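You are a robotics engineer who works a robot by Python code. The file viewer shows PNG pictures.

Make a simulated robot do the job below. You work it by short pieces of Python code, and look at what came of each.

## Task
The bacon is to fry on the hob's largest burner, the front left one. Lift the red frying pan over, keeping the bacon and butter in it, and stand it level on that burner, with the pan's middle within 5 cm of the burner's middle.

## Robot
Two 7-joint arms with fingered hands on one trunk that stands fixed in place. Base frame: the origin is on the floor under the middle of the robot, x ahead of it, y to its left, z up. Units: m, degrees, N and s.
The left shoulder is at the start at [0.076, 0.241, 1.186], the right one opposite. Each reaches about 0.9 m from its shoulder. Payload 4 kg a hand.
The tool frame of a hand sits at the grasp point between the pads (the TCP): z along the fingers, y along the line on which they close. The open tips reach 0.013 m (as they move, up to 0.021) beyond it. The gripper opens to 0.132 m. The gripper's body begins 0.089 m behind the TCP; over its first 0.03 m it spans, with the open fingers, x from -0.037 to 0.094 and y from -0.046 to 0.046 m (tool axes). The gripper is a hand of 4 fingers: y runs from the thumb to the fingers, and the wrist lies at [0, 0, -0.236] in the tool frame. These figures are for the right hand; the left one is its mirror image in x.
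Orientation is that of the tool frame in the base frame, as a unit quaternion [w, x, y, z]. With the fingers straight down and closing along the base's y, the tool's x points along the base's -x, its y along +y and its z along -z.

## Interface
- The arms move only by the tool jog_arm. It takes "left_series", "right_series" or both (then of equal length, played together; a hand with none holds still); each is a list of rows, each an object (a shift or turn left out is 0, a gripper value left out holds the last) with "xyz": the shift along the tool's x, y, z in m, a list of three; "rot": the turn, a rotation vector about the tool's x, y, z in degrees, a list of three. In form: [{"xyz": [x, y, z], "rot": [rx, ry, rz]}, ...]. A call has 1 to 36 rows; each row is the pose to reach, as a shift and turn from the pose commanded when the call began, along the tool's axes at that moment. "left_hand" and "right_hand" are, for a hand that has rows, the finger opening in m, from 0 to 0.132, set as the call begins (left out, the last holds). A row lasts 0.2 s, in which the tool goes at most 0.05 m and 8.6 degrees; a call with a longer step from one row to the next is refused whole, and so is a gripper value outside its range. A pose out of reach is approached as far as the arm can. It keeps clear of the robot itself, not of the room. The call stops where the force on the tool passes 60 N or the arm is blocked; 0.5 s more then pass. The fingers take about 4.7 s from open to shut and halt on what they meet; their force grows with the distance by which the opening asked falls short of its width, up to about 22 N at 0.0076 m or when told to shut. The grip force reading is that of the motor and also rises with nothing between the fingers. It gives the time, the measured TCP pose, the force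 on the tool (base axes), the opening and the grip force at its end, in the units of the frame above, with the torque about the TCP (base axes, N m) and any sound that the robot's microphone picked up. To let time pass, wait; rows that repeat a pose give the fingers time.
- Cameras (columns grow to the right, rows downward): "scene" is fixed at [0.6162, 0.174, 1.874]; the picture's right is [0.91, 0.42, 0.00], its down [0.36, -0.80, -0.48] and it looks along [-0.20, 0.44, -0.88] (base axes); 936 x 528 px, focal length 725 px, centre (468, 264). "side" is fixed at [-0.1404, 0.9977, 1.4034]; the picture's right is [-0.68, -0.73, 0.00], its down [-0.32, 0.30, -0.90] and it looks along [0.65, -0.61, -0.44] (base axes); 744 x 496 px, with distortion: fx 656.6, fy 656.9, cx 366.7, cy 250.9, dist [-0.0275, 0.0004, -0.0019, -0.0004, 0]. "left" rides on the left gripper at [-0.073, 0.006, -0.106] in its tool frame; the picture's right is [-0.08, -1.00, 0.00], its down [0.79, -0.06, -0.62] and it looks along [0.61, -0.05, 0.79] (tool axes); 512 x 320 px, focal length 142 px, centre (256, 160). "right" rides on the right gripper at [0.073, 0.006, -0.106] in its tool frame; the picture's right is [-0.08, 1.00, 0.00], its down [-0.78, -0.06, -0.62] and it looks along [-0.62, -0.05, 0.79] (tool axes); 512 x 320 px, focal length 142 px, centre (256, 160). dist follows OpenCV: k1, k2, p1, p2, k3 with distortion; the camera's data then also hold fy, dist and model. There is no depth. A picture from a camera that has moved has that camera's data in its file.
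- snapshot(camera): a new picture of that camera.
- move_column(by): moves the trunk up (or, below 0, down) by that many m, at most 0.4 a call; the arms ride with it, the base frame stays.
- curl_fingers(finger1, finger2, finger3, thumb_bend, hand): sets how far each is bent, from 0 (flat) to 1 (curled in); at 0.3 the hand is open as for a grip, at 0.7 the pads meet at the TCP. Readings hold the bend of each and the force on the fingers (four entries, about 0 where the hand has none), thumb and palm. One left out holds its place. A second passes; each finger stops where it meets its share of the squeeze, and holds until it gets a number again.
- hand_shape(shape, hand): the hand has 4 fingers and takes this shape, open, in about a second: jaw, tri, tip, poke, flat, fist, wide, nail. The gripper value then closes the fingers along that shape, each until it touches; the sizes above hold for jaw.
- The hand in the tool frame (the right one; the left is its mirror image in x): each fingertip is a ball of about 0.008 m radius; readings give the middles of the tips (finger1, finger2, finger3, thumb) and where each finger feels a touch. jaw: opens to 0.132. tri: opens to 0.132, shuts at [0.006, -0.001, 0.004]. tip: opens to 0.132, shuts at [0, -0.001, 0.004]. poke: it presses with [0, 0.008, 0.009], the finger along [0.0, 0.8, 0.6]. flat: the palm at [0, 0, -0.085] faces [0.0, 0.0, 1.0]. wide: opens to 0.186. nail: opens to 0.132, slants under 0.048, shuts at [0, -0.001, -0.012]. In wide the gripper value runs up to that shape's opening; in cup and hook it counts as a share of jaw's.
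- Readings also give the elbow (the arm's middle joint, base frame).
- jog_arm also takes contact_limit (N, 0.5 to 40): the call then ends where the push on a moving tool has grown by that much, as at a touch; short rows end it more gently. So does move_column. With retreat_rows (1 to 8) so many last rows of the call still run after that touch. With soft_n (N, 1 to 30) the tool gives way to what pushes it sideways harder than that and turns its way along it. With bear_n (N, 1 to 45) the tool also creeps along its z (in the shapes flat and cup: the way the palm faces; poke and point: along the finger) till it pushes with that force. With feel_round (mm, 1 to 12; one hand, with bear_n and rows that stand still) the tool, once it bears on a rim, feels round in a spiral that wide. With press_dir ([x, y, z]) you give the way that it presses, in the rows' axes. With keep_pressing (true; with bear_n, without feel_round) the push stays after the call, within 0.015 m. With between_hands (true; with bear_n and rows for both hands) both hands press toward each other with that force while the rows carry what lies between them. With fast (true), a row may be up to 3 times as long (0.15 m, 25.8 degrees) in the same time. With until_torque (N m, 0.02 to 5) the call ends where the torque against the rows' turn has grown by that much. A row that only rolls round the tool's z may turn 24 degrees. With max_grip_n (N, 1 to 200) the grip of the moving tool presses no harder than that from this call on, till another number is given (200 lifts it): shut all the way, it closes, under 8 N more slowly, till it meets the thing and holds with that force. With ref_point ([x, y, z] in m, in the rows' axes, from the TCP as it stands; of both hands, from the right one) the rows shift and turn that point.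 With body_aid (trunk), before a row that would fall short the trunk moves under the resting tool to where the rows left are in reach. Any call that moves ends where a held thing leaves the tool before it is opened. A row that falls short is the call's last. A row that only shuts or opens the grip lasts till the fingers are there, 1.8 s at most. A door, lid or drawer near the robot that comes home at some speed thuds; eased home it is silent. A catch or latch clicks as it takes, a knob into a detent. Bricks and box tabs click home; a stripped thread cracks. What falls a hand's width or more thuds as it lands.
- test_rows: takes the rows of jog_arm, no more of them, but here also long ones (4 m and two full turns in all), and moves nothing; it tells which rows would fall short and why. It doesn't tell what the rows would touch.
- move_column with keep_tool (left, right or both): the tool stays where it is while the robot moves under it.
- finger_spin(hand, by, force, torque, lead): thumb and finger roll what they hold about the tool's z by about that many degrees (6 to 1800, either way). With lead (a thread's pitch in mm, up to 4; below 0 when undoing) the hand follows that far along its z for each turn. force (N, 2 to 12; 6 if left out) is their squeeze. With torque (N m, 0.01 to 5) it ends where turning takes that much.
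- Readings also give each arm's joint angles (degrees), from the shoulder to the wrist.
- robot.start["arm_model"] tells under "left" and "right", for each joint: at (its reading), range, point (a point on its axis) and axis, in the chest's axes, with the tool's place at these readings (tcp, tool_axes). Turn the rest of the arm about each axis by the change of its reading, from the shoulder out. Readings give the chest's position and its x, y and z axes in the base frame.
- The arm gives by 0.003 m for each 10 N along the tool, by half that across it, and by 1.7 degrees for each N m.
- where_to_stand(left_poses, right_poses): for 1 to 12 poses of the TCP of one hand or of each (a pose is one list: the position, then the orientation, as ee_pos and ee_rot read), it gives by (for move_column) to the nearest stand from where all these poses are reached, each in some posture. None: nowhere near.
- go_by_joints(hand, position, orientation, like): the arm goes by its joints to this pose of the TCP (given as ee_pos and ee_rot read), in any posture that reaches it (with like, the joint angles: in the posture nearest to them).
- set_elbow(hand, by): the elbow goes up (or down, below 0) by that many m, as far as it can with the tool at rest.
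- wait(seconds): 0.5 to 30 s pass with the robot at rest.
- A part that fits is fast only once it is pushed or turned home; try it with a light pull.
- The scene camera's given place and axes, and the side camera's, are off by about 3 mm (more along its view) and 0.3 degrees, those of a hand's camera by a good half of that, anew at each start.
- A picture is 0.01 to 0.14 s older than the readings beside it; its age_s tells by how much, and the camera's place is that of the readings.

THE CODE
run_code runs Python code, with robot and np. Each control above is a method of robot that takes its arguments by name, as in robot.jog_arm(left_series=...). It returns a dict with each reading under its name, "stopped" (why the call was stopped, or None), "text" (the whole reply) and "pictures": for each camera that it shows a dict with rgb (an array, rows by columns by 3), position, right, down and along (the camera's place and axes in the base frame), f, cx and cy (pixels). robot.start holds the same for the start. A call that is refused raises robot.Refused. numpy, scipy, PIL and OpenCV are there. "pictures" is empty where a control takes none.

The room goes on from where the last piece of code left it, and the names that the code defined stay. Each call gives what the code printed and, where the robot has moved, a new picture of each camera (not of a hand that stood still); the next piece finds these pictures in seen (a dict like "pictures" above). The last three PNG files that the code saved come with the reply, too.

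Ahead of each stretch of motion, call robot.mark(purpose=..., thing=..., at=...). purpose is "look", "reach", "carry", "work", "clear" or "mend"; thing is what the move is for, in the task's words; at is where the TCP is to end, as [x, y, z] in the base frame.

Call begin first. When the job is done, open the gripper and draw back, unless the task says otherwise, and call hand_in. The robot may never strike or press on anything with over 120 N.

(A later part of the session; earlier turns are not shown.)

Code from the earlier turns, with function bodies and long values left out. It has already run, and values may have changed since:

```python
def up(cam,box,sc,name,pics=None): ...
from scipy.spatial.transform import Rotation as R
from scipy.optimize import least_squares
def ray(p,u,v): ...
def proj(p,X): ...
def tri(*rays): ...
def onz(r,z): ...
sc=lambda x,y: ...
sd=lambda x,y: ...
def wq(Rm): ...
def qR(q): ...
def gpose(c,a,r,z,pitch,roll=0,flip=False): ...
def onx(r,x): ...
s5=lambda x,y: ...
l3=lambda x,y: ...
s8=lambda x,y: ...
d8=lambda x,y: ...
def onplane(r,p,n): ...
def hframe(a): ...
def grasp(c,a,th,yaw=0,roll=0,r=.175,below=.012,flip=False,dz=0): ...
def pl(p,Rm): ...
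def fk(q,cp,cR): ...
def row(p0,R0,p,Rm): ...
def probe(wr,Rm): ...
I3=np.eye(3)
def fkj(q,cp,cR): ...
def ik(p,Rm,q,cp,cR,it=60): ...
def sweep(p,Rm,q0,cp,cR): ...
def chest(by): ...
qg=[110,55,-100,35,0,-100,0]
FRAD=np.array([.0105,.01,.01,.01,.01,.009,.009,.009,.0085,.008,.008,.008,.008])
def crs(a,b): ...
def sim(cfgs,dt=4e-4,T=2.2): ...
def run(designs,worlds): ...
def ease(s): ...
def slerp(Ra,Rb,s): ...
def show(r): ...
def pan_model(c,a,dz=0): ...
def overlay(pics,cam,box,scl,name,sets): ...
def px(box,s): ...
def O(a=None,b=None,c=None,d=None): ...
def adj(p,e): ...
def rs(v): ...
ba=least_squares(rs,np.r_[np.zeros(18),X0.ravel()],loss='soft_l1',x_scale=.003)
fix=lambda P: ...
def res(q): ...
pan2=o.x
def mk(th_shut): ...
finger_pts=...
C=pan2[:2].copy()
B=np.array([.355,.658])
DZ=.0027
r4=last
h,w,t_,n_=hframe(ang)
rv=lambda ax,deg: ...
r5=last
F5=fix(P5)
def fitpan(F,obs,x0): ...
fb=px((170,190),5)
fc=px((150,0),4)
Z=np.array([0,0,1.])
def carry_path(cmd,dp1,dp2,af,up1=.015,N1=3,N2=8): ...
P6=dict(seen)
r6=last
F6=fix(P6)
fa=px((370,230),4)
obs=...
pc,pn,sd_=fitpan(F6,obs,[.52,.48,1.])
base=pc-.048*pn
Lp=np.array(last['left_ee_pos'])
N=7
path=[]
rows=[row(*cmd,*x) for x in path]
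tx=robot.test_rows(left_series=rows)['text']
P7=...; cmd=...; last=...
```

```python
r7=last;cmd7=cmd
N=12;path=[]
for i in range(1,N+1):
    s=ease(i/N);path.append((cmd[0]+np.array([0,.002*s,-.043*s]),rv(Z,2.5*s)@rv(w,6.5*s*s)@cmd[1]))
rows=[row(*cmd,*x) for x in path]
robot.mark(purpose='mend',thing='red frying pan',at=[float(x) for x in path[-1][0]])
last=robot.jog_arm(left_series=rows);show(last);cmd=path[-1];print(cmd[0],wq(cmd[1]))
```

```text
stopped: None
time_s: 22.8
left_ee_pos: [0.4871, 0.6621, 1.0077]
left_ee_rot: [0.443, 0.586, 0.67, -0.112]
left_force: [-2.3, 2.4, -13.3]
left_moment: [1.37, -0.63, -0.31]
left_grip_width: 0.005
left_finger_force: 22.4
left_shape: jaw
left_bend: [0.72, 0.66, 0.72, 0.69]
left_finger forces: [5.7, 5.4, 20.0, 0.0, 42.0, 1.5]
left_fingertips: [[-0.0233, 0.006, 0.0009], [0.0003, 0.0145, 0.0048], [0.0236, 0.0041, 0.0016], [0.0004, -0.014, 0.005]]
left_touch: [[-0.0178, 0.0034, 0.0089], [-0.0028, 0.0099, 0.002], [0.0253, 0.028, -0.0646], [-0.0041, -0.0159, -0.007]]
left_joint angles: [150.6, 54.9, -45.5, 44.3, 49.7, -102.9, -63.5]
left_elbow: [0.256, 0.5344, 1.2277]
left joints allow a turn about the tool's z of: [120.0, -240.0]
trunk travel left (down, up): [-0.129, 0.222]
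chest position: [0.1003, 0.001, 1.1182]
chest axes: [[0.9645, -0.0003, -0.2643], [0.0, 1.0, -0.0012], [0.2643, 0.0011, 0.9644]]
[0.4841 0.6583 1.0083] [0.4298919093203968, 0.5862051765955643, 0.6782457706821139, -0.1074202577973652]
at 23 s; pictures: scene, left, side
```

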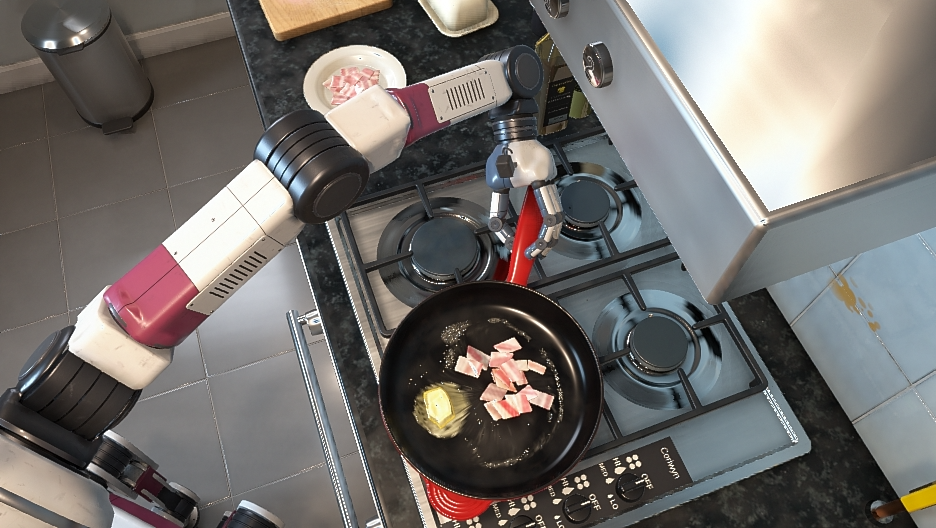

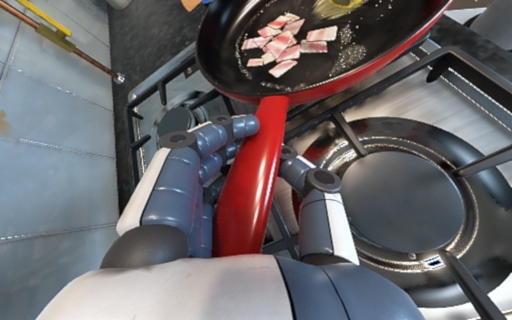

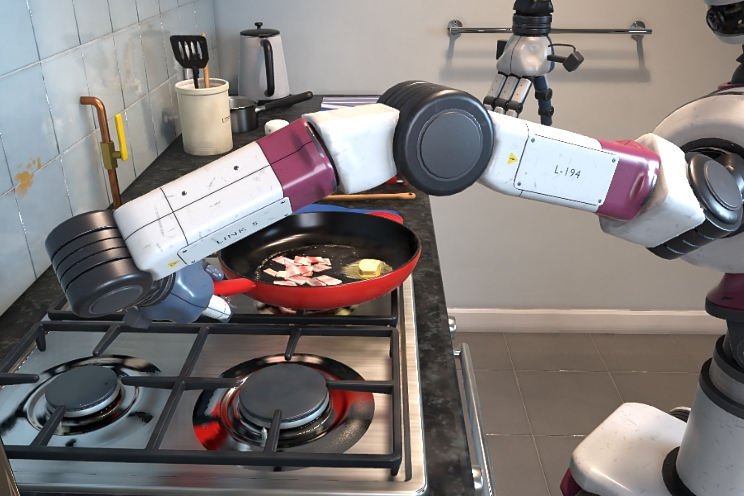

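```python
P8=dict(seen);r8=last;F7=fix(P7);F8=fix(P8)
XB=ba.x[18:].reshape(-1,3)[:7]
O0=np.r_[C,pan2[2]]
def fit6(F,rimobs,feat):
    a=np.linspace(0,2*np.pi,1500);rim0=.1416*np.stack([np.cos(a),np.sin(a),0*a],1)
    def r_(q):
        Q=R.from_rotvec(q[3:]).as_matrix();rim=q[:3]+rim0@Q.T;out=[]
        for c,us in rimobs.items():
            U=proj(F[c],rim)
            for u in us:
                i=min(np.argmin(((U-u)**2).sum(1)),1498);t=U[i+1]-U[i];t/=np.linalg.norm(t);d=u-U[i];out.append(t[0]*d[1]-t[1]*d[0])
        for c,us in feat.items():
            for X,u in zip(XB,us):
                if u is not None: out+=list(proj(F[c],q[:3]+Q@(X-O0))[0]-u)
        return out
    o=least_squares(r_,np.r_[O0,0,0,0],x_scale=[.01]*3+[.05]*3,loss='soft_l1')
    return o.x[:3],R.from_rotvec(o.x[3:]).as_matrix(),np.std(o.fun)
M=lambda f,ps:[f(*p) for p in ps]
f5=px((380,230),4);f6=px((370,230),4);f7=px((360,220),4);g7=px((180,180),5)
st={4:(O0,I3,0)}
st[5]=fit6(F5,{'left':M(fc,[(160,10),(126,130),(140,245),(220,335),(350,377),(500,372),(640,342),(800,280),(950,198),(1080,85),(1150,5)]),'side':M(fb,[(172,260),(340,130),(640,97),(950,138),(1178,290),(1020,420),(640,452),(330,392)])},
  {'left':M(fc,[(557,238),(475,301),(440,275),(711,96),(705,154),(322,176),(337,135)]),'scene':M(f5,[(528,449),(610,411),(641,454),(371,541),(388,489),(771,652),(752,705)])})
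st[6]=fit6(F6,obs,{'left':M(fc,[(585,262),(507,327),(473,304),(738,112),(735,165),(370,229),(385,191)]),'scene':M(f6,[(516,438),(599,403),(628,448),(356,525),(377,471),(751,651),(729,704)])})
st[7]=fit6(F7,{'left':M(fc,[(440,10),(340,175),(275,330),(285,415),(370,440),(470,410),(600,342),(760,222),(880,110),(985,5)]),'side':M(g7,[(200,360),(450,262),(680,187),(950,113),(1020,145),(800,226),(600,292),(400,343)]),
   'scene':M(f7,[(520,171),(700,219),(860,365),(950,590),(930,820),(790,1020),(580,1088),(350,1025),(190,845),(126,600),(200,372),(330,217)])},
  {'left':M(fc,[(604,278),(535,355),(502,345),(738,97),(738,148),(415,310),(428,273)]),'scene':M(f7,[(525,445),(605,409),(634,456),(376,534),(393,478),(749,661),(733,714)])})
HF=np.stack([t_,w,n_],1);H0=np.r_[C,.985+DZ]+.143*h
for k,r in ((4,r4),(5,r5),(6,r6),(7,r7)):
    c,Q,e=st[k];p=np.array(r['left_ee_pos']);Rm=qR(r['left_ee_rot'])
    toH=lambda x:(Q.T@(p+Rm@np.array(x,float)-c)+O0-H0)@HF
    print(k,c,'rot(h,w,z)',np.degrees(R.from_matrix(Q).as_rotvec())@np.stack([h,w,Z],1),round(e,2))
    A=Rm.T@Q@HF;print('   axis in tool',A[:,0],'th',np.degrees(np.arctan2(-A[2,0],A[0,0])),'root',Rm.T@(c+Q@(H0-O0)-p))
    for i,(tc,tp) in enumerate(zip(r['left_touch'],r['left_fingertips'])):
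        try: print('   f',i,'touch',toH(tc),'tip',toH(tp))
        except Exception as ex: print('   f',i,'tip',toH(tp))
    print('   heel',[toH([.037,y,-.089]) for y in (0,.015,.03)])
print(r6['left_touch'])
```

```text
4 [0.533  0.4794 0.9929] rot(h,w,z) [0. 0. 0.] 0
   axis in tool [ 0.5608  0.1362 -0.8166] th 55.51993980263102 root [-0.0326 -0.0041  0.0235]
   f 0 touch [0.0236 0.0128 0.0041] tip [0.0231 0.0162 0.0092]
   f 1 touch [ 0.0408  0.0144 -0.0036] tip [ 0.0358  0.0159 -0.0116]
   f 2 touch [0.1051 0.0162 0.0051] tip [ 0.0495  0.0138 -0.0314]
   f 3 touch [ 0.0482 -0.0124 -0.0057] tip [ 0.0366 -0.0004 -0.0149]
   heel [array([ 0.1314, -0.0152,  0.0011]), array([ 0.1335, -0.0013,  0.0062]), array([0.1355, 0.0127, 0.0113])]
5 [0.5319 0.4768 1.0031] rot(h,w,z) [-0.4128  6.934   0.4614] 0.57
   axis in tool [ 0.4673  0.1685 -0.8679] th 61.702825933797605 root [-0.0334 -0.0112  0.0378]
   f 0 touch [0.0392 0.0127 0.0066] tip [0.0382 0.0134 0.0127]
   f 1 touch [ 0.0481  0.0167 -0.0037] tip [ 0.0484  0.02   -0.0076]
   f 2 touch [0.1253 0.0184 0.0038] tip [ 0.0596  0.0154 -0.0286]
   f 3 touch [ 0.0543 -0.0106 -0.007 ] tip [ 0.0446 -0.0014 -0.014 ]
   heel [array([ 0.1448, -0.012 , -0.0061]), array([ 0.1473,  0.002 , -0.0013]), array([0.1499, 0.0159, 0.0035])]
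6 [0.5194 0.473  1.009 ] rot(h,w,z) [7.1166 5.0025 0.1915] 0.64
   axis in tool [ 0.4325  0.2193 -0.8746] th 63.68891970108832 root [-0.0313 -0.0159  0.041 ]
   f 0 tip [0.0434 0.0068 0.0151]
   f 1 touch [ 0.0508  0.0186 -0.0003] tip [ 0.0513  0.0239 -0.0028]
   f 2 touch [0.1285 0.0168 0.003 ] tip [ 0.062   0.0209 -0.0252]
   f 3 touch [ 0.048  -0.0028 -0.0096] tip [ 0.0462 -0.0027 -0.0139]
   heel [array([ 0.1468, -0.0134, -0.0105]), array([ 0.15  , -0.0003, -0.0041]), array([0.1533, 0.0129, 0.0022])]
7 [0.523  0.4749 1.0279] rot(h,w,z) [24.5881  4.3073  4.4203] 0.91
   axis in tool [ 0.3913  0.2548 -0.8843] th 66.12759836745492 root [-0.0248 -0.0178  0.0445]
   f 0 tip [ 0.0452 -0.0017  0.0206]
   f 1 touch [0.0523 0.0162 0.0056] tip [0.0521 0.0205 0.0091]
   f 2 touch [0.1372 0.0069 0.0085] tip [ 0.0603  0.0237 -0.016 ]
   f 3 touch [ 0.0447 -0.0018 -0.0061] tip [ 0.044  -0.0022 -0.0123]
   heel [array([ 0.1467, -0.0131, -0.0156]), array([ 0.1506, -0.0025, -0.0058]), array([0.1544, 0.0082, 0.0041])]
[None, [-0.0035, 0.0114, 0.0036], [0.0268, 0.0283, -0.0661], [-0.0033, -0.0119, 0.001]]
at 23 s; pictures: none, as the robot has not moved
```

```python
up('scene',(360,220,620,528),4,'a.png',P8)
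up('side',(180,190,440,330),5,'b.png',P8)
up('left',(150,0,460,270),4,'c.png',P8)
def chest(by):
    return np.array([.0562-by*.58,0,1.187+by*.97]),R.from_euler('y',5.68-by*134,degrees=True).as_matrix()
def swp(*a):
    r=sweep(*a);return None if r is None else (float(r[0]),r[1].astype(int).tolist())
piv=np.array([.512,.473])-.105*h[:2]
for by in (-.07,-.02,0.02):
    cp,cR=chest(by);print('by',by)
    for a in (108,113,118):
        c=piv+.105*hframe(a)[0][:2]
        print('  start',a,c,swp(*grasp(c,a,68.5,2,3,r=.162,below=.015,dz=.04),qg,cp,cR))
    for a in (142,148,154):
        print('  end',a,swp(*grasp(B,a,68.5,2,3,r=.162,below=.015,dz=.04),[160,60,-70,55,0,-100,0],cp,cR))
```

```text
by -0.07
  start 108 [0.4954 0.4691] (8.3, [161, 58, -39, 48, 30, -107, -45])
  start 113 [0.4869 0.4659] (9.1, [161, 49, -57, 62, 45, -105, -55])
  start 118 [0.4786 0.4619] (9.3, [159, 43, -67, 72, 53, -106, -62])
  end 142 (-5.2, [174, 69, -107, 43, 73, -120, -52])
  end 148 (-2.0, [172, 63, -107, 58, 73, -117, -57])
  end 154 (-0.2, [168, 59, -108, 70, 76, -115, -61])
by -0.02
  start 108 [0.4954 0.4691] (13.9, [145, 73, 3, 42, 0, -101, -32])
  start 113 [0.4869 0.4659] (17.4, [152, 57, -42, 57, 36, -98, -50])
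  start 118 [0.4786 0.4619] (18.2, [152, 50, -56, 69, 48, -97, -59])
  end 142 (3.6, [166, 71, -95, 45, 66, -111, -52])
  end 148 (6.5, [163, 65, -97, 60, 70, -108, -58])
  end 154 (8.7, [161, 60, -99, 72, 73, -106, -62])
by 0.02
  start 108 [0.4954 0.4691] (12.5, [111, 72, 30, 32, -1, -102, -33])
  start 113 [0.4869 0.4659] (23.9, [145, 70, -18, 52, 15, -91, -39])
  start 118 [0.4786 0.4619] (24.6, [144, 56, -45, 65, 42, -90, -55])
  end 142 (9.5, [158, 74, -85, 44, 62, -105, -52])
  end 148 (13.0, [157, 67, -90, 59, 67, -102, -58])
  end 154 (14.4, [153, 63, -92, 72, 73, -101, -62])
at 23 s; pictures: a.png, b.png, c.png
```

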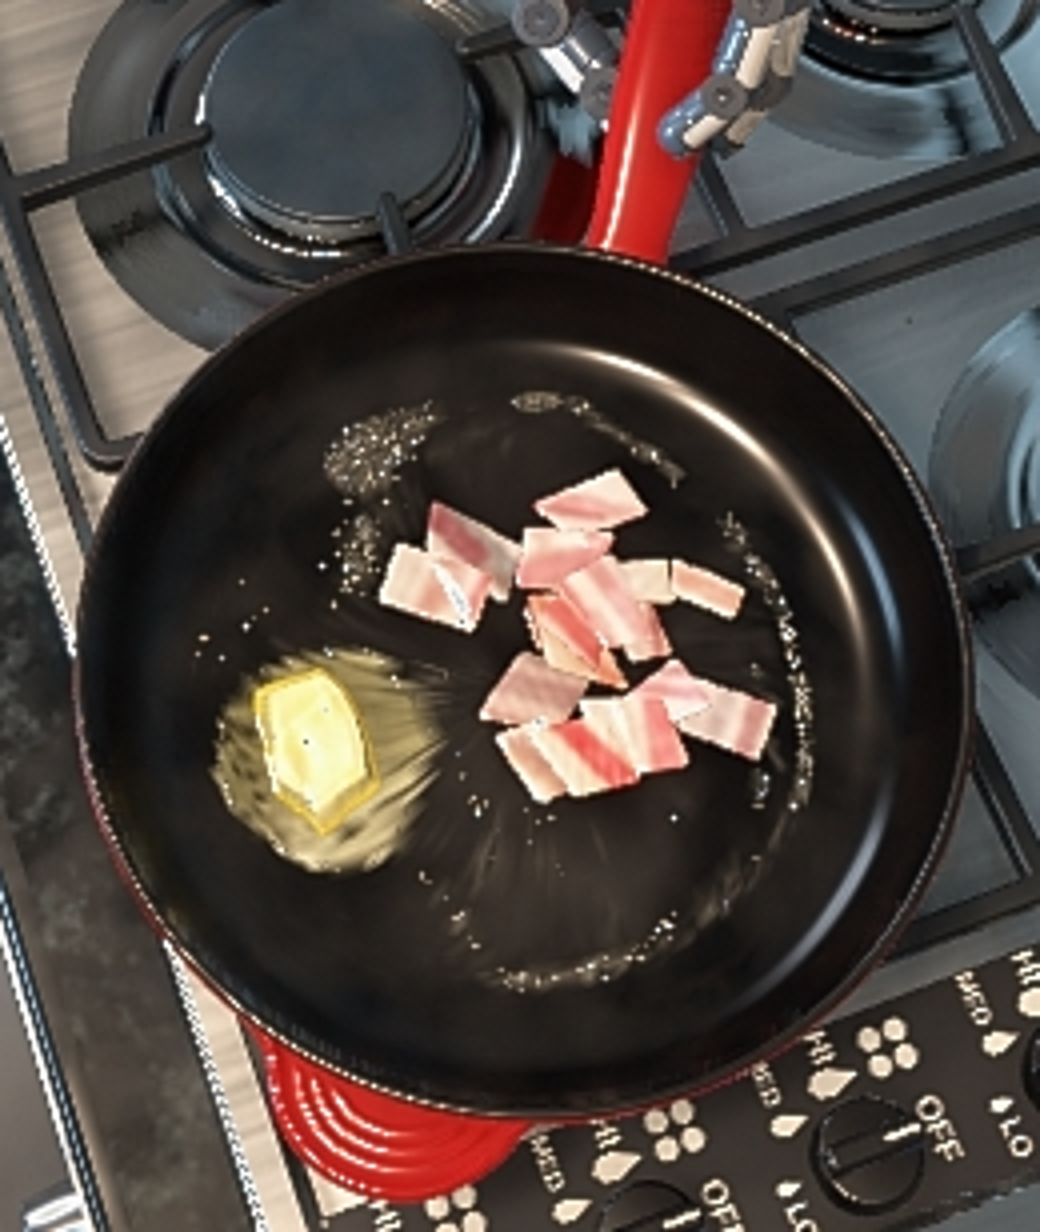

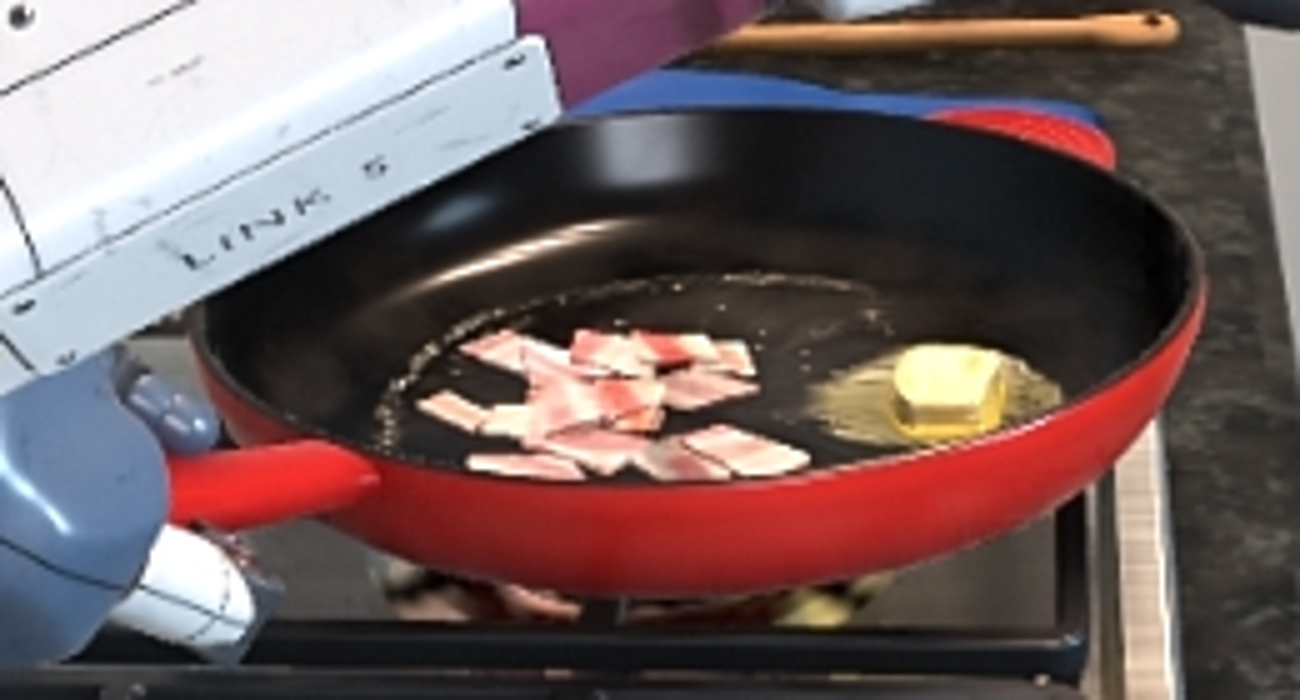

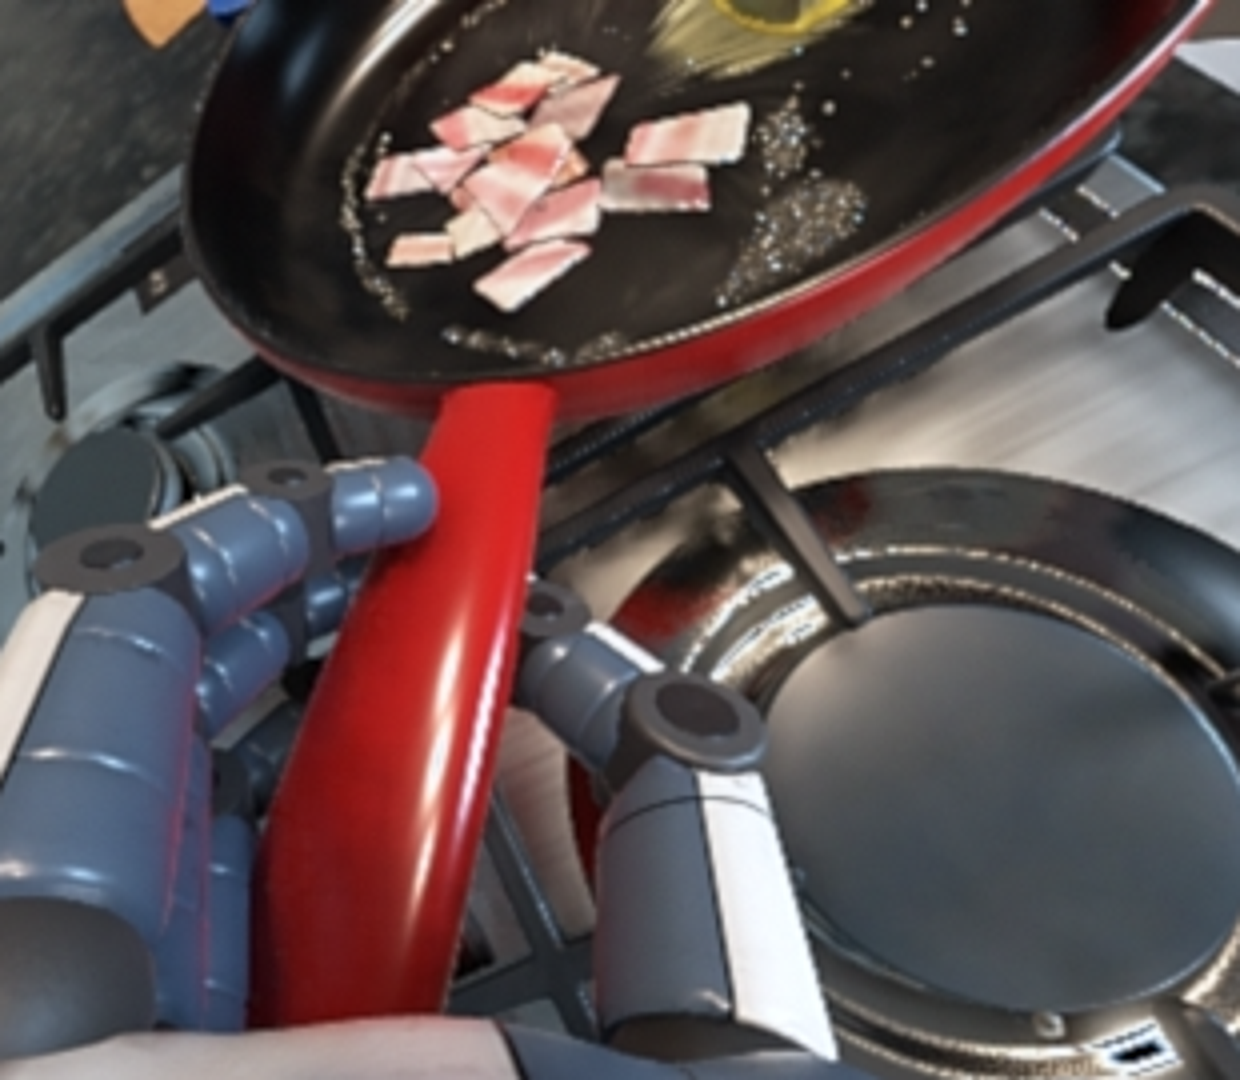

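```python
g8=px((180,190),5)
st[8]=fit6(F8,{'left':M(fc,[(245,15),(195,130),(188,250),(240,335),(350,378),(500,378),(660,344),(800,288),(950,210),(1080,118),(1190,15)]),'side':M(g8,[(195,330),(640,112),(860,112),(1100,167),(1203,285),(1050,415),(850,470),(600,484),(400,462)])},
  {'left':M(fc,[(589,247),(509,312),(473,288),(749,103),(743,158),(366,198),(381,160)]),'scene':M(f7,[(535,507),(617,468),(648,511),(378,596),(396,543),(778,705),(759,758)])})
c,Q,e=st[8];print(c,np.degrees(R.from_matrix(Q).as_rotvec())@np.stack([h,w,Z],1),e)
Lp=np.array(last['left_ee_pos']);LR=qR(last['left_ee_rot'])
for Wt in (23.5,24.5,25.5):
  for k,r in ((5,r5),(6,r6),(7,r7),(8,r8)):
    c,Q,e=st[k];com=c+Q@(.02*h-.031*Z);p=np.array(r['left_ee_pos']);Fg=np.array(r['left_force'])+Wt*Z;Mg=np.array(r['left_moment'])+np.cross(com-p,Wt*Z);dz=.945-p[2]
    print(Wt,k,Fg,p[:2]+np.array([(dz*Fg[0]-Mg[1])/Fg[2],(Mg[0]+dz*Fg[1])/Fg[2]]))
def sim2(cfgs,dt=3e-4,T=2.7):
    N=len(cfgs);G=lambda k:np.array([c[k] for c in cfgs],float)
    gp=[grasp([0,0],0,c['th'],c['yaw'],c['roll'],r=c['r'],below=c['below']) for c in cfgs]
    Rt=np.array([g[1] for g in gp]);pt=np.array([g[0] for g in gp])+Rt[:,:,1]*G('side')[:,None]
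    m=G('m');mu=G('mu');cv=G('cv');share=G('share');lim=G('lim')[:,None]
    _,w_,t_,n_=hframe(0);H=np.stack([t_,-w_,n_],1)
    com=np.array([.02,0,.963]);x=np.tile(com,(N,1));Rp=np.tile(I3,(N,1,1));v=np.zeros((N,3));om=np.zeros((N,3))
    In=m[:,None]*np.array([.006,.009,.014]);h0=np.array([.143,0,.985])-com
    K=13;ny=11;Mn=4*K+ny
    rad=np.r_[np.tile(FRAD,4),np.full(ny,.01)];ys=np.linspace(-.02,.03,ny)
    loc=np.zeros((N,Mn,3));loc[:,:4*K,0]=np.repeat([-.023,0,.023,0],K);loc[:,4*K:,0]=.018-cv[:,None]*ys**2/2;loc[:,4*K:,1]=ys;loc[:,4*K:,2]=-.098
    sg=np.array([1,1,1,-1.])[None,:,None];dl=np.zeros((N,Mn,3))
    umax=np.where(share>1,1.05,-.4);u=np.minimum(.6,umax);ut=u.copy();ud=np.zeros((N,4));share=np.where(share>1,share,7);kf=share*270;LL=.066
    MU=np.concatenate([np.tile(mu[:,None],(1,4*K)),np.tile(mu[:,None]*.8,(1,ny))],1)
    ft=np.zeros((N,Mn,3));g=np.array([[.105*np.cos(a),.105*np.sin(a),.944] for a in np.radians([36,126,216,306])])-com;fg=np.zeros((N,4,2));prev=None;k=20000.
    RtT=Rt.transpose(0,2,1);ph=np.linspace(0,np.pi/2,31);cs,sn=np.cos(ph),np.sin(ph)
    for i in range(int(T/dt)):
        tt=i*dt;s_=np.clip((tt-.9)/1.1,0,1);lift=.08*s_*s_*(3-2*s_)
        y,z,dy,dz=finger_pts(u);loc[:,:4*K,1]=(y*sg).reshape(N,-1);loc[:,:4*K,2]=z.reshape(N,-1);dl[:,:4*K,1]=(dy*sg).reshape(N,-1);dl[:,:4*K,2]=dz.reshape(N,-1)
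        W=loc@RtT+pt[:,None]+[0,0,lift];rel=W-x[:,None];q=(rel@Rp-h0)@H
        a=np.interp(q[...,0],[0,.03,.065,.1,.14,.16,.175],[.0133,.015,.0178,.019,.018,.013,0])
        near=(np.abs(q[...,1])<a+rad)&(np.abs(q[...,2])<.008+rad)&(q[...,0]<.172);qn=q[near]
        D=np.abs(qn[:,1:2])*cs+np.abs(qn[:,2:3])*sn-((a[near][:,None]*cs)**1.7+(.008*sn)**1.7)**(1/1.7);j=D.argmax(1)
        pen=np.zeros((N,Mn));n1=pen.copy();n2=pen.copy();pen[near]=np.maximum(np.broadcast_to(rad,(N,Mn))[near]-D.max(1),0);n1[near]=cs[j]*np.sign(qn[:,1]);n2[near]=sn[j]*np.sign(qn[:,2]);RH=Rp@H
        n=n1[...,None]*RH[:,None,:,1]+n2[...,None]*RH[:,None,:,2]
        cpt=rel-n*rad[:,None];vr=(0 if prev is None else (W-prev)/dt)-v[:,None]-crs(om[:,None],cpt);prev=W
        fn=k*pen;ft+=k*dt*vr;ft-=(ft*n).sum(-1)[...,None]*n;ft*=np.minimum(1,MU*fn/(np.sqrt((ft*ft).sum(-1))+1e-9))[...,None]
        F=ft-n*fn[...,None]+8*vr*(pen>0)[...,None]
        gr=g@Rp.transpose(0,2,1);vg=v[:,None]+crs(om[:,None],gr);pg=np.maximum(.944-gr[...,2]-x[:,None,2],0);ng=np.maximum(k*pg-60*vg[...,2]*(pg>0),0)
        fg-=k*dt*vg[...,:2];fg*=np.minimum(1,.4*ng/(np.linalg.norm(fg,axis=-1)+1e-9))[...,None];Fg=np.concatenate([fg,ng[...,None]],-1)
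        v+=dt*((F.sum(1)+Fg.sum(1)-6*v)/m[:,None]+[0,0,-9.81]);om+=dt*(crs(cpt,F).sum(1)+crs(gr,Fg).sum(1)-.15*om)/In
        x+=dt*v;Rp=R.from_rotvec(om*dt).as_matrix()@Rp
        Qf=-((F@Rt)*dl).sum(-1)[:,:4*K].reshape(N,4,K).sum(-1)/LL
        fs=np.minimum(kf*(ut-u)*LL,share*lim);ud+=dt*(fs+Qf-25*ud*LL)/.1/LL;u+=dt*ud
        ut=np.minimum(umax,ut+dt*.6*(fs<share))
    return R.from_matrix(Rp).as_euler('xyz',degrees=True),u,fs
finger_pts=mk([16,-35,-29])
JAW=[7.3,7.3,7.3,22];TIP=[0,22,0,22];TIPW=[0,11,0,11];TRI=[11,11,0,22]
worlds=[dict(m=2.45,mu=mu,cv=cv,lim=1.05) for mu in (1.,.6,.35) for cv in (0,16)]
def run2(designs):
    cf=[{**dict(th=61,yaw=2,roll=3,below=.015,side=0,r=.162),**d,**w_} for d in designs for w_ in worlds];o=sim2(cf);nw=len(worlds)
    for i,d in enumerate(designs):
        s=slice(i*nw,(i+1)*nw);print(list(d.values()),'roll',o[0][s,0].round(0),'pitch',o[0][s,1].round(0),'u',o[1][s][2].round(2),'f',o[2][s][2].round(0))
run2([dict(share=JAW,th=55.5,yaw=8,roll=20,r=.188,side=-.002)]+[dict(share=s,roll=ro,yaw=ya) for s in (JAW,TIP,TIPW,TRI) for ro,ya in ((-4,0),(0,0),(5,2),(10,6))])
```

```text
[0.5149 0.4675 0.9999] [3.4192 2.4315 1.8383] 0.5280124280768331
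23.5 5 [ 0.4 -1.8  5.1] [0.6039 0.4019]
23.5 6 [0.6 0.5 0.8] [0.6483 0.0539]
23.5 7 [-0.9  1.   2.5] [0.6202 0.2994]
23.5 8 [-2.3  2.4 10.2] [0.6139 0.3809]
24.5 5 [ 0.4 -1.8  6.1] [0.5915 0.418 ]
24.5 6 [0.6 0.5 1.8] [0.5727 0.2988]
24.5 7 [-0.9  1.   3.5] [0.5875 0.3551]
24.5 8 [-2.3  2.4 11.2] [0.6045 0.3905]
25.5 5 [ 0.4 -1.8  7.1] [0.5826 0.4296]
25.5 6 [0.6 0.5 2.8] [0.5511 0.3688]
25.5 7 [-0.9  1.   4.5] [0.5694 0.386 ]
25.5 8 [-2.3  2.4 12.2] [0.5967 0.3985]
[[7.3, 7.3, 7.3, 22], 55.5, 8, 20, 0.188, -0.002] roll [ 4.  4.  4.  4. 15. 15.] pitch [-5. -5. -7. -7. -7. -7.] u [1.03 0.98 1.04 0.86] f [ 2.  8.  1. 23.]
[[7.3, 7.3, 7.3, 22], -4, 0] roll [2. 3. 2. 2. 1. 1.] pitch [-2. -2. -2. -2. -1. -2.] u [0.76 0.95 1.05 1.01] f [ 8.  8.  1. 15.]
[[7.3, 7.3, 7.3, 22], 0, 0] roll [2. 2. 1. 1. 1. 1.] pitch [-1. -2. -1. -1. -1. -1.] u [0.79 0.96 1.04 1.  ] f [ 8.  8.  1. 20.]
[[7.3, 7.3, 7.3, 22], 5, 2] roll [1. 1. 1. 1. 1. 1.] pitch [-1. -1. -1. -1. -1. -1.] u [0.83 0.97 1.04 0.98] f [ 8.  8.  1. 23.]
[[7.3, 7.3, 7.3, 22], 10, 6] roll [3. 3. 1. 1. 1. 1.] pitch [-1. -1. -1. -1. -1. -1.] u [0.91 0.96 1.04 0.93] f [ 7.  8.  1. 23.]
[[0, 22, 0, 22], -4, 0] roll [2. 2. 2. 2. 2. 2.] pitch [-1. -1. -1. -1. -1. -1.] u [-0.4   0.99 -0.4   1.  ] f [ 0. 23.  0. 18.]
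[[0, 22, 0, 22], 0, 0] roll [1. 1. 1. 1. 1. 1.] pitch [-1. -1. -1. -1. -1. -1.] u [-0.4  1.  -0.4  1. ] f [ 0. 19.  0. 18.]
[[0, 22, 0, 22], 5, 2] roll [0. 1. 0. 0. 0. 0.] pitch [-1. -1. -1. -1. -1. -1.] u [-0.4  1.  -0.4  1. ] f [ 0. 20.  0. 22.]
[[0, 22, 0, 22], 10, 6] roll [2. 2. 2. 2. 1. 1.] pitch [-1. -1. -1. -1. -0. -1.] u [-0.4   0.99 -0.4   0.96] f [ 0. 23.  0. 23.]
[[0, 11, 0, 11], -4, 0] roll [ 1.  1.  1.  1. -1. -2.] pitch [-1. -2. -1. -1. -2. -2.] u [-0.4   0.96 -0.4   1.01] f [ 0. 12.  0.  9.]
[[0, 11, 0, 11], 0, 0] roll [ 1.  1.  0.  0. -1. -1.] pitch [-2. -2. -1. -1. -1. -1.] u [-0.4   0.99 -0.4   0.99] f [ 0. 11.  0. 11.]
[[0, 11, 0, 11], 5, 2] roll [ 1.  1.  1.  1. -0. -0.] pitch [-1. -1. -1. -1. -1. -1.] u [-0.4   0.99 -0.4   0.97] f [ 0. 11.  0. 12.]
[[0, 11, 0, 11], 10, 6] roll [2. 2. 3. 3. 0. 0.] pitch [-1. -1. -1. -1.  0.  0.] u [-0.4   0.99 -0.4   0.91] f [ 0. 11.  0. 12.]
[[11, 11, 0, 22], -4, 0] roll [2. 2. 1. 1. 1. 1.] pitch [-1. -1. -1. -1. -1. -1.] u [ 0.79  0.98 -0.4   0.99] f [12. 12.  0. 23.]
[[11, 11, 0, 22], 0, 0] roll [1. 1. 1. 1. 0. 0.] pitch [-1. -2. -1. -1. -1. -1.] u [ 0.8   0.98 -0.4   0.99] f [12. 12.  0. 23.]
[[11, 11, 0, 22], 5, 2] roll [1. 1. 1. 1. 0. 0.] pitch [-1. -1. -1. -1. -1. -1.] u [ 0.84  0.99 -0.4   0.98] f [12. 11.  0. 23.]
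[[11, 11, 0, 22], 10, 6] roll [1. 1. 1. 1. 4. 5.] pitch [-1. -1. -1. -1. -2. -2.] u [ 0.91  0.99 -0.4   0.94] f [12. 12.  0. 23.]
at 23 s; pictures: none, as the robot has not moved
```

```python
worlds=[dict(m=m,mu=mu,cv=16,lim=1.0) for m in (2.7,3.5) for mu in (.5,.3,.15)]
for ts in ([16,-35,-29],[12,-42,-10]):
    finger_pts=mk(ts)
    run2([dict(share=JAW,th=55.5,yaw=8,roll=20,r=.188,side=-.002)]+[dict(share=s,roll=ro,yaw=ya,below=.016) for s in (JAW,TIP,TIPW,TRI) for ro,ya in ((-3,0),(2,0),(7,2),(12,2))])
```

```text
[[7.3, 7.3, 7.3, 22], 55.5, 8, 20, 0.188, -0.002] roll [14. 21. -2. 18. -2. -2.] pitch [ -9. -11. -13. -11. -14. -13.] u [1.05 0.91 1.04 0.65] f [ 0.  7.  1. 22.]
[[7.3, 7.3, 7.3, 22], -3, 0, 0.016] roll [ 1. -0. -2.  1. -3. -0.] pitch [ -1.  -1. -13.  -2. -13.   0.] u [1.05 0.65 0.98 0.97] f [ 0.  7.  7. 22.]
[[7.3, 7.3, 7.3, 22], 2, 0, 0.016] roll [ 1.  0. -2.  1.  0. -2.] pitch [ -1.  -1. -13.  -1.  -2. -12.] u [1.05 0.74 1.01 0.89] f [ 0.  7.  6. 22.]
[[7.3, 7.3, 7.3, 22], 7, 2, 0.016] roll [ 0.  0. -2.  0. -2. -2.] pitch [ -1.  -1. -13.  -1. -14. -12.] u [1.05 0.82 1.   0.82] f [ 0.  7.  7. 22.]
[[7.3, 7.3, 7.3, 22], 12, 2, 0.016] roll [-1. -2. -2.  1. -2. -2.] pitch [ -1. -14. -13.  -2. -13. -13.] u [1.05 0.84 1.   0.78] f [ 0.  7.  7. 22.]
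[[0, 22, 0, 22], -3, 0, 0.016] roll [ 2.  1. -2.  2. -1. -5.] pitch [-1. -1. -1. -1. -1. -2.] u [-0.4   1.   -0.4   1.01] f [ 0. 21.  0. 16.]
[[0, 22, 0, 22], 2, 0, 0.016] roll [ 0. -0. -3.  0. -1. -4.] pitch [-1. -1. -1. -1. -1. -2.] u [-0.4   1.   -0.4   1.01] f [ 0. 18.  0. 18.]
[[0, 22, 0, 22], 7, 2, 0.016] roll [-0. -0. -1. -0. -1. -0.] pitch [-1. -1. -1. -1. -1.  0.] u [-0.4   1.01 -0.4   1.  ] f [ 0. 15.  0. 20.]
[[0, 22, 0, 22], 12, 2, 0.016] roll [-2. -3. -3. -2. -4.  0.] pitch [-1. -1. -1. -1. -2.  0.] u [-0.4   1.02 -0.4   0.95] f [ 0. 13.  0. 22.]
[[0, 11, 0, 11], -3, 0, 0.016] roll [ 0. -6.  0. -2.  0.  0.] pitch [-1. -2.  0. -2.  0.  0.] u [-0.4   1.05 -0.4   1.05] f [ 0. -0.  0. -0.]
[[0, 11, 0, 11], 2, 0, 0.016] roll [-1. -3.  0. -2.  0.  0.] pitch [-1. -1.  0. -1.  0.  0.] u [-0.4   1.05 -0.4   1.05] f [ 0. -0.  0. -0.]
[[0, 11, 0, 11], 7, 2, 0.016] roll [-0. -0.  0. -1.  0.  0.] pitch [-1.  0.  0. -1.  0.  0.] u [-0.4   1.05 -0.4   1.05] f [ 0. -0.  0. -0.]
[[0, 11, 0, 11], 12, 2, 0.016] roll [-0. -0. -0.  0.  0.  0.] pitch [0. 0. 0. 0. 0. 0.] u [-0.4   1.05 -0.4   1.05] f [ 0. -0.  0. -0.]
[[11, 11, 0, 22], -3, 0, 0.016] roll [ 1.  1. -0.  1.  1.  0.] pitch [-1. -1.  0. -1. -2.  0.] u [ 1.05  1.05 -0.4   1.05] f [ 0. -0.  0.  0.]
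[[11, 11, 0, 22], 2, 0, 0.016] roll [ 0. -0.  0.  0. -1.  0.] pitch [-1. -1.  0. -1. -1.  0.] u [ 1.05  1.05 -0.4   1.05] f [ 0. -0.  0.  0.]
[[11, 11, 0, 22], 7, 2, 0.016] roll [-0. -0. -0. -0.  0.  0.] pitch [-1. -1.  0. -1.  0.  0.] u [ 1.05  1.05 -0.4   1.05] f [ 0. -0.  0.  0.]
[[11, 11, 0, 22], 12, 2, 0.016] roll [-0.  0. -0.  0. -0. -0.] pitch [-1.  0.  0.  0.  0.  0.] u [ 1.05  1.05 -0.4   1.05] f [ 0. -0.  0.  0.]
[[7.3, 7.3, 7.3, 22], 55.5, 8, 20, 0.188, -0.002] roll [-2. -2. -2. -2. -2. -2.] pitch [-14. -14. -13. -14. -13. -13.] u [1.05 0.89 1.04 0.67] f [ 0.  7.  1. 22.]
[[7.3, 7.3, 7.3, 22], -3, 0, 0.016] roll [-2. -4. -2. -6. -2.  0.] pitch [ -2. -13. -13.  -3. -13.   0.] u [1.05 0.72 0.95 0.93] f [ 0.  7.  7. 22.]
[[7.3, 7.3, 7.3, 22], 2, 0, 0.016] roll [-0. -5. -2. -1. -2.  0.] pitch [ -1. -13. -13.  -2. -13.   0.] u [1.05 0.76 1.   0.88] f [ 0.  7.  7. 22.]
[[7.3, 7.3, 7.3, 22], 7, 2, 0.016] roll [-1. -4. -2. -1. -2.  0.] pitch [ -1. -13. -13.  -2. -13.   0.] u [1.05 0.81 1.   0.82] f [ 0.  7.  7. 22.]
[[7.3, 7.3, 7.3, 22], 12, 2, 0.016] roll [-3. -5. -2. -3. -2. -2.] pitch [-14. -13. -13. -14. -13. -13.] u [1.05 0.83 1.   0.79] f [ 0.  7.  7. 22.]
[[0, 22, 0, 22], -3, 0, 0.016] roll [ 0. -1. -9. -0. -6.  0.] pitch [-1. -1. -2. -2. -2.  0.] u [-0.4   0.89 -0.4   0.98] f [ 0. 22.  0. 22.]
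[[0, 22, 0, 22], 2, 0, 0.016] roll [ -1.  -0. -12.  -1.  -4.   0.] pitch [-1. -1. -2. -1. -1.  0.] u [-0.4   1.   -0.4   0.88] f [ 0. 21.  0. 22.]
[[0, 22, 0, 22], 7, 2, 0.016] roll [-1. -1. -0. -2. -3.  0.] pitch [-1. -1.  0. -1. -2.  0.] u [-0.4   1.05 -0.4   1.05] f [ 0.  0.  0. -0.]
[[0, 22, 0, 22], 12, 2, 0.016] roll [-2. -0. -0. -3. -0.  0.] pitch [-1.  0.  0. -2.  0.  0.] u [-0.4   1.05 -0.4   1.05] f [ 0.  0.  0. -0.]
[[0, 11, 0, 11], -3, 0, 0.016] roll [ -6.   0.   0. -13.   0.  -0.] pitch [-2.  0.  0. -3.  0.  0.] u [-0.4   1.05 -0.4   1.05] f [ 0. -0.  0.  0.]
[[0, 11, 0, 11], 2, 0, 0.016] roll [ -2.  -0.   0. -13.   0.   0.] pitch [-1.  0.  0. -3.  0.  0.] u [-0.4   1.05 -0.4   1.05] f [ 0. -0.  0.  0.]
[[0, 11, 0, 11], 7, 2, 0.016] roll [-3. -0.  0. -0.  0.  0.] pitch [-1.  0.  0.  0.  0.  0.] u [-0.4   1.05 -0.4   1.05] f [ 0. -0.  0.  0.]
[[0, 11, 0, 11], 12, 2, 0.016] roll [-0. -0.  0.  0. -0.  0.] pitch [0. 0. 0. 0. 0. 0.] u [-0.4   1.05 -0.4   1.05] f [0. 0. 0. 0.]
[[11, 11, 0, 22], -3, 0, 0.016] roll [-0. -2.  0. -1. -0. -0.] pitch [-1. -2.  0. -2.  0.  0.] u [ 1.05  1.05 -0.4   1.05] f [ 0. -0.  0. -0.]
[[11, 11, 0, 22], 2, 0, 0.016] roll [-1. -2.  0. -1.  0. -0.] pitch [-1. -1.  0. -2.  0.  0.] u [ 1.05  1.05 -0.4   1.05] f [ 0. -0.  0. -0.]
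[[11, 11, 0, 22], 7, 2, 0.016] roll [-1.  0.  0. -2. -0.  0.] pitch [-1.  0.  0. -2.  0.  0.] u [ 1.05  1.05 -0.4   1.05] f [ 0. -0.  0. -0.]
[[11, 11, 0, 22], 12, 2, 0.016] roll [ 0.  0.  0.  0.  0. -0.] pitch [0. 0. 0. 0. 0. 0.] u [ 1.05  1.05 -0.4   1.05] f [ 0.  0.  0. -0.]
at 23 s; pictures: none, as the robot has not moved
```

```python
pv=np.array([.595,.40,0]);N=16;path=[]
t8=hframe(100.5)[2]
for i in range(1,N+1):
    s=ease(min(1,i/13));d=ease(np.clip((i-8)/8,0,1));Q=rv(Z,14.5*s)
    path.append((pv+Q@(cmd[0]-pv)+[0,0,-.015*d],Q@rv(t8,6*d)@cmd[1]))
rows=[row(*cmd,*x) for x in path]
tx=robot.test_rows(left_series=rows)['text'];print(tx,path[-1][1][:,1])
if 'every row' in tx:
    robot.mark(purpose='mend',thing='red frying pan',at=[float(x) for x in path[-1][0]])
    last=robot.jog_arm(left_series=rows);show(last);cmd=path[-1];print(cmd[0],wq(cmd[1]))
```

```text
every row is in reach
left fingertips at the last pose, as now bent (base frame): [[0.435, 0.609, 1.01], [0.44, 0.627, 0.993], [0.424, 0.638, 0.976], [0.416, 0.611, 0.986]] [0.8038 0.5341 0.2621]
stopped: None
time_s: 26.3
left_ee_pos: [0.4253, 0.6234, 0.9913]
left_ee_rot: [0.426, 0.474, 0.765, -0.096]
left_force: [-3.9, 1.4, -12.3]
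left_moment: [1.13, -0.42, -0.52]
left_grip_width: 0.0062
left_finger_force: 21.6
left_shape: jaw
left_bend: [0.69, 0.68, 0.73, 0.69]
left_finger forces: [13.8, 4.3, 17.3, 0.0, 44.2, 1.3]
left_fingertips: [[-0.0232, 0.0108, 0.0036], [0.0001, 0.0129, 0.0039], [0.0228, 0.002, 0.0007], [0.0003, -0.012, 0.0045]]
left_touch: [[-0.0191, 0.008, 0.0052], [-0.0043, 0.0125, -0.0018], [0.0261, 0.0269, -0.0685], [-0.006, -0.0171, -0.015]]
left_joint angles: [154.6, 38.2, -70.1, 81.2, 65.6, -97.4, -74.9]
left_elbow: [0.29, 0.4763, 1.2947]
left joints allow a turn about the tool's z of: [100.0, -250.0]
trunk travel left (down, up): [-0.129, 0.222]
chest position: [0.1, 0.0007, 1.1182]
chest axes: [[0.9645, -0.0002, -0.2639], [0.0, 1.0, -0.0008], [0.2639, 0.0008, 0.9645]]
[0.423  0.6223 0.9933] [0.41612666415964195, 0.4748615314600739, 0.7706423472110687, -0.08634522569185003]
at 26 s; pictures: scene, left, side
```

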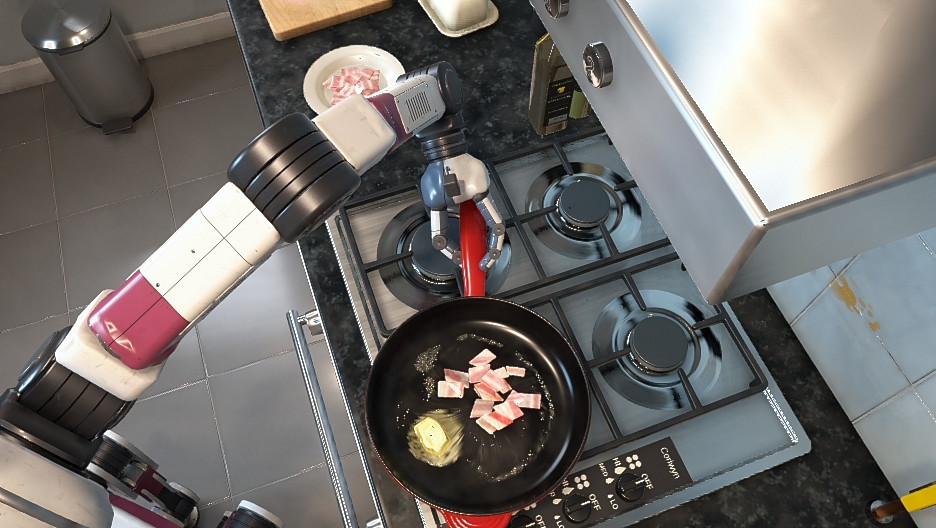

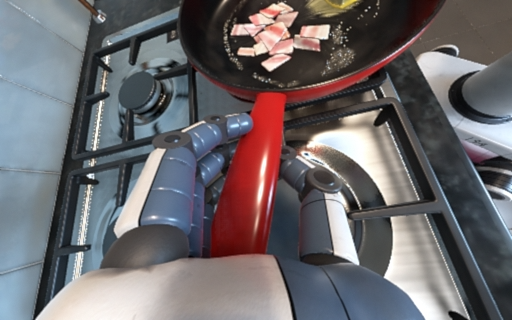

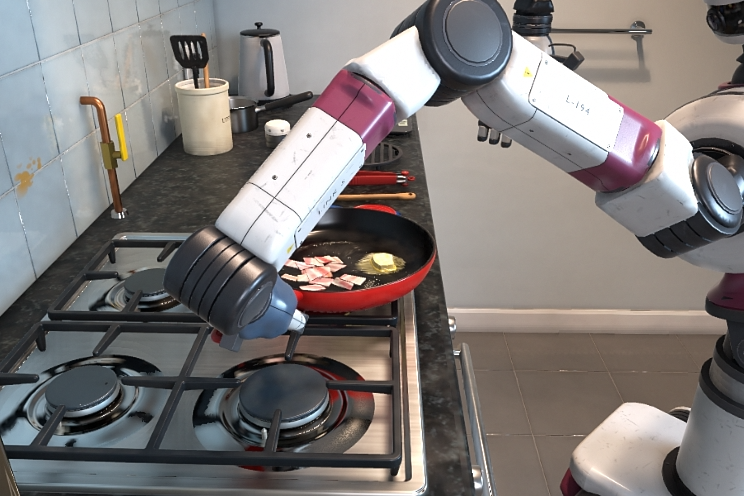

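```python
P9=dict(seen);r9=last;F9=fix(P9)
up('scene',(350,240,610,528),4,'a.png',P9)
up('side',(230,190,450,330),5,'b.png',P9)
up('left',(150,0,460,270),4,'c.png',P9)
```

```text
at 26 s; pictures: a.png, b.png, c.png
```

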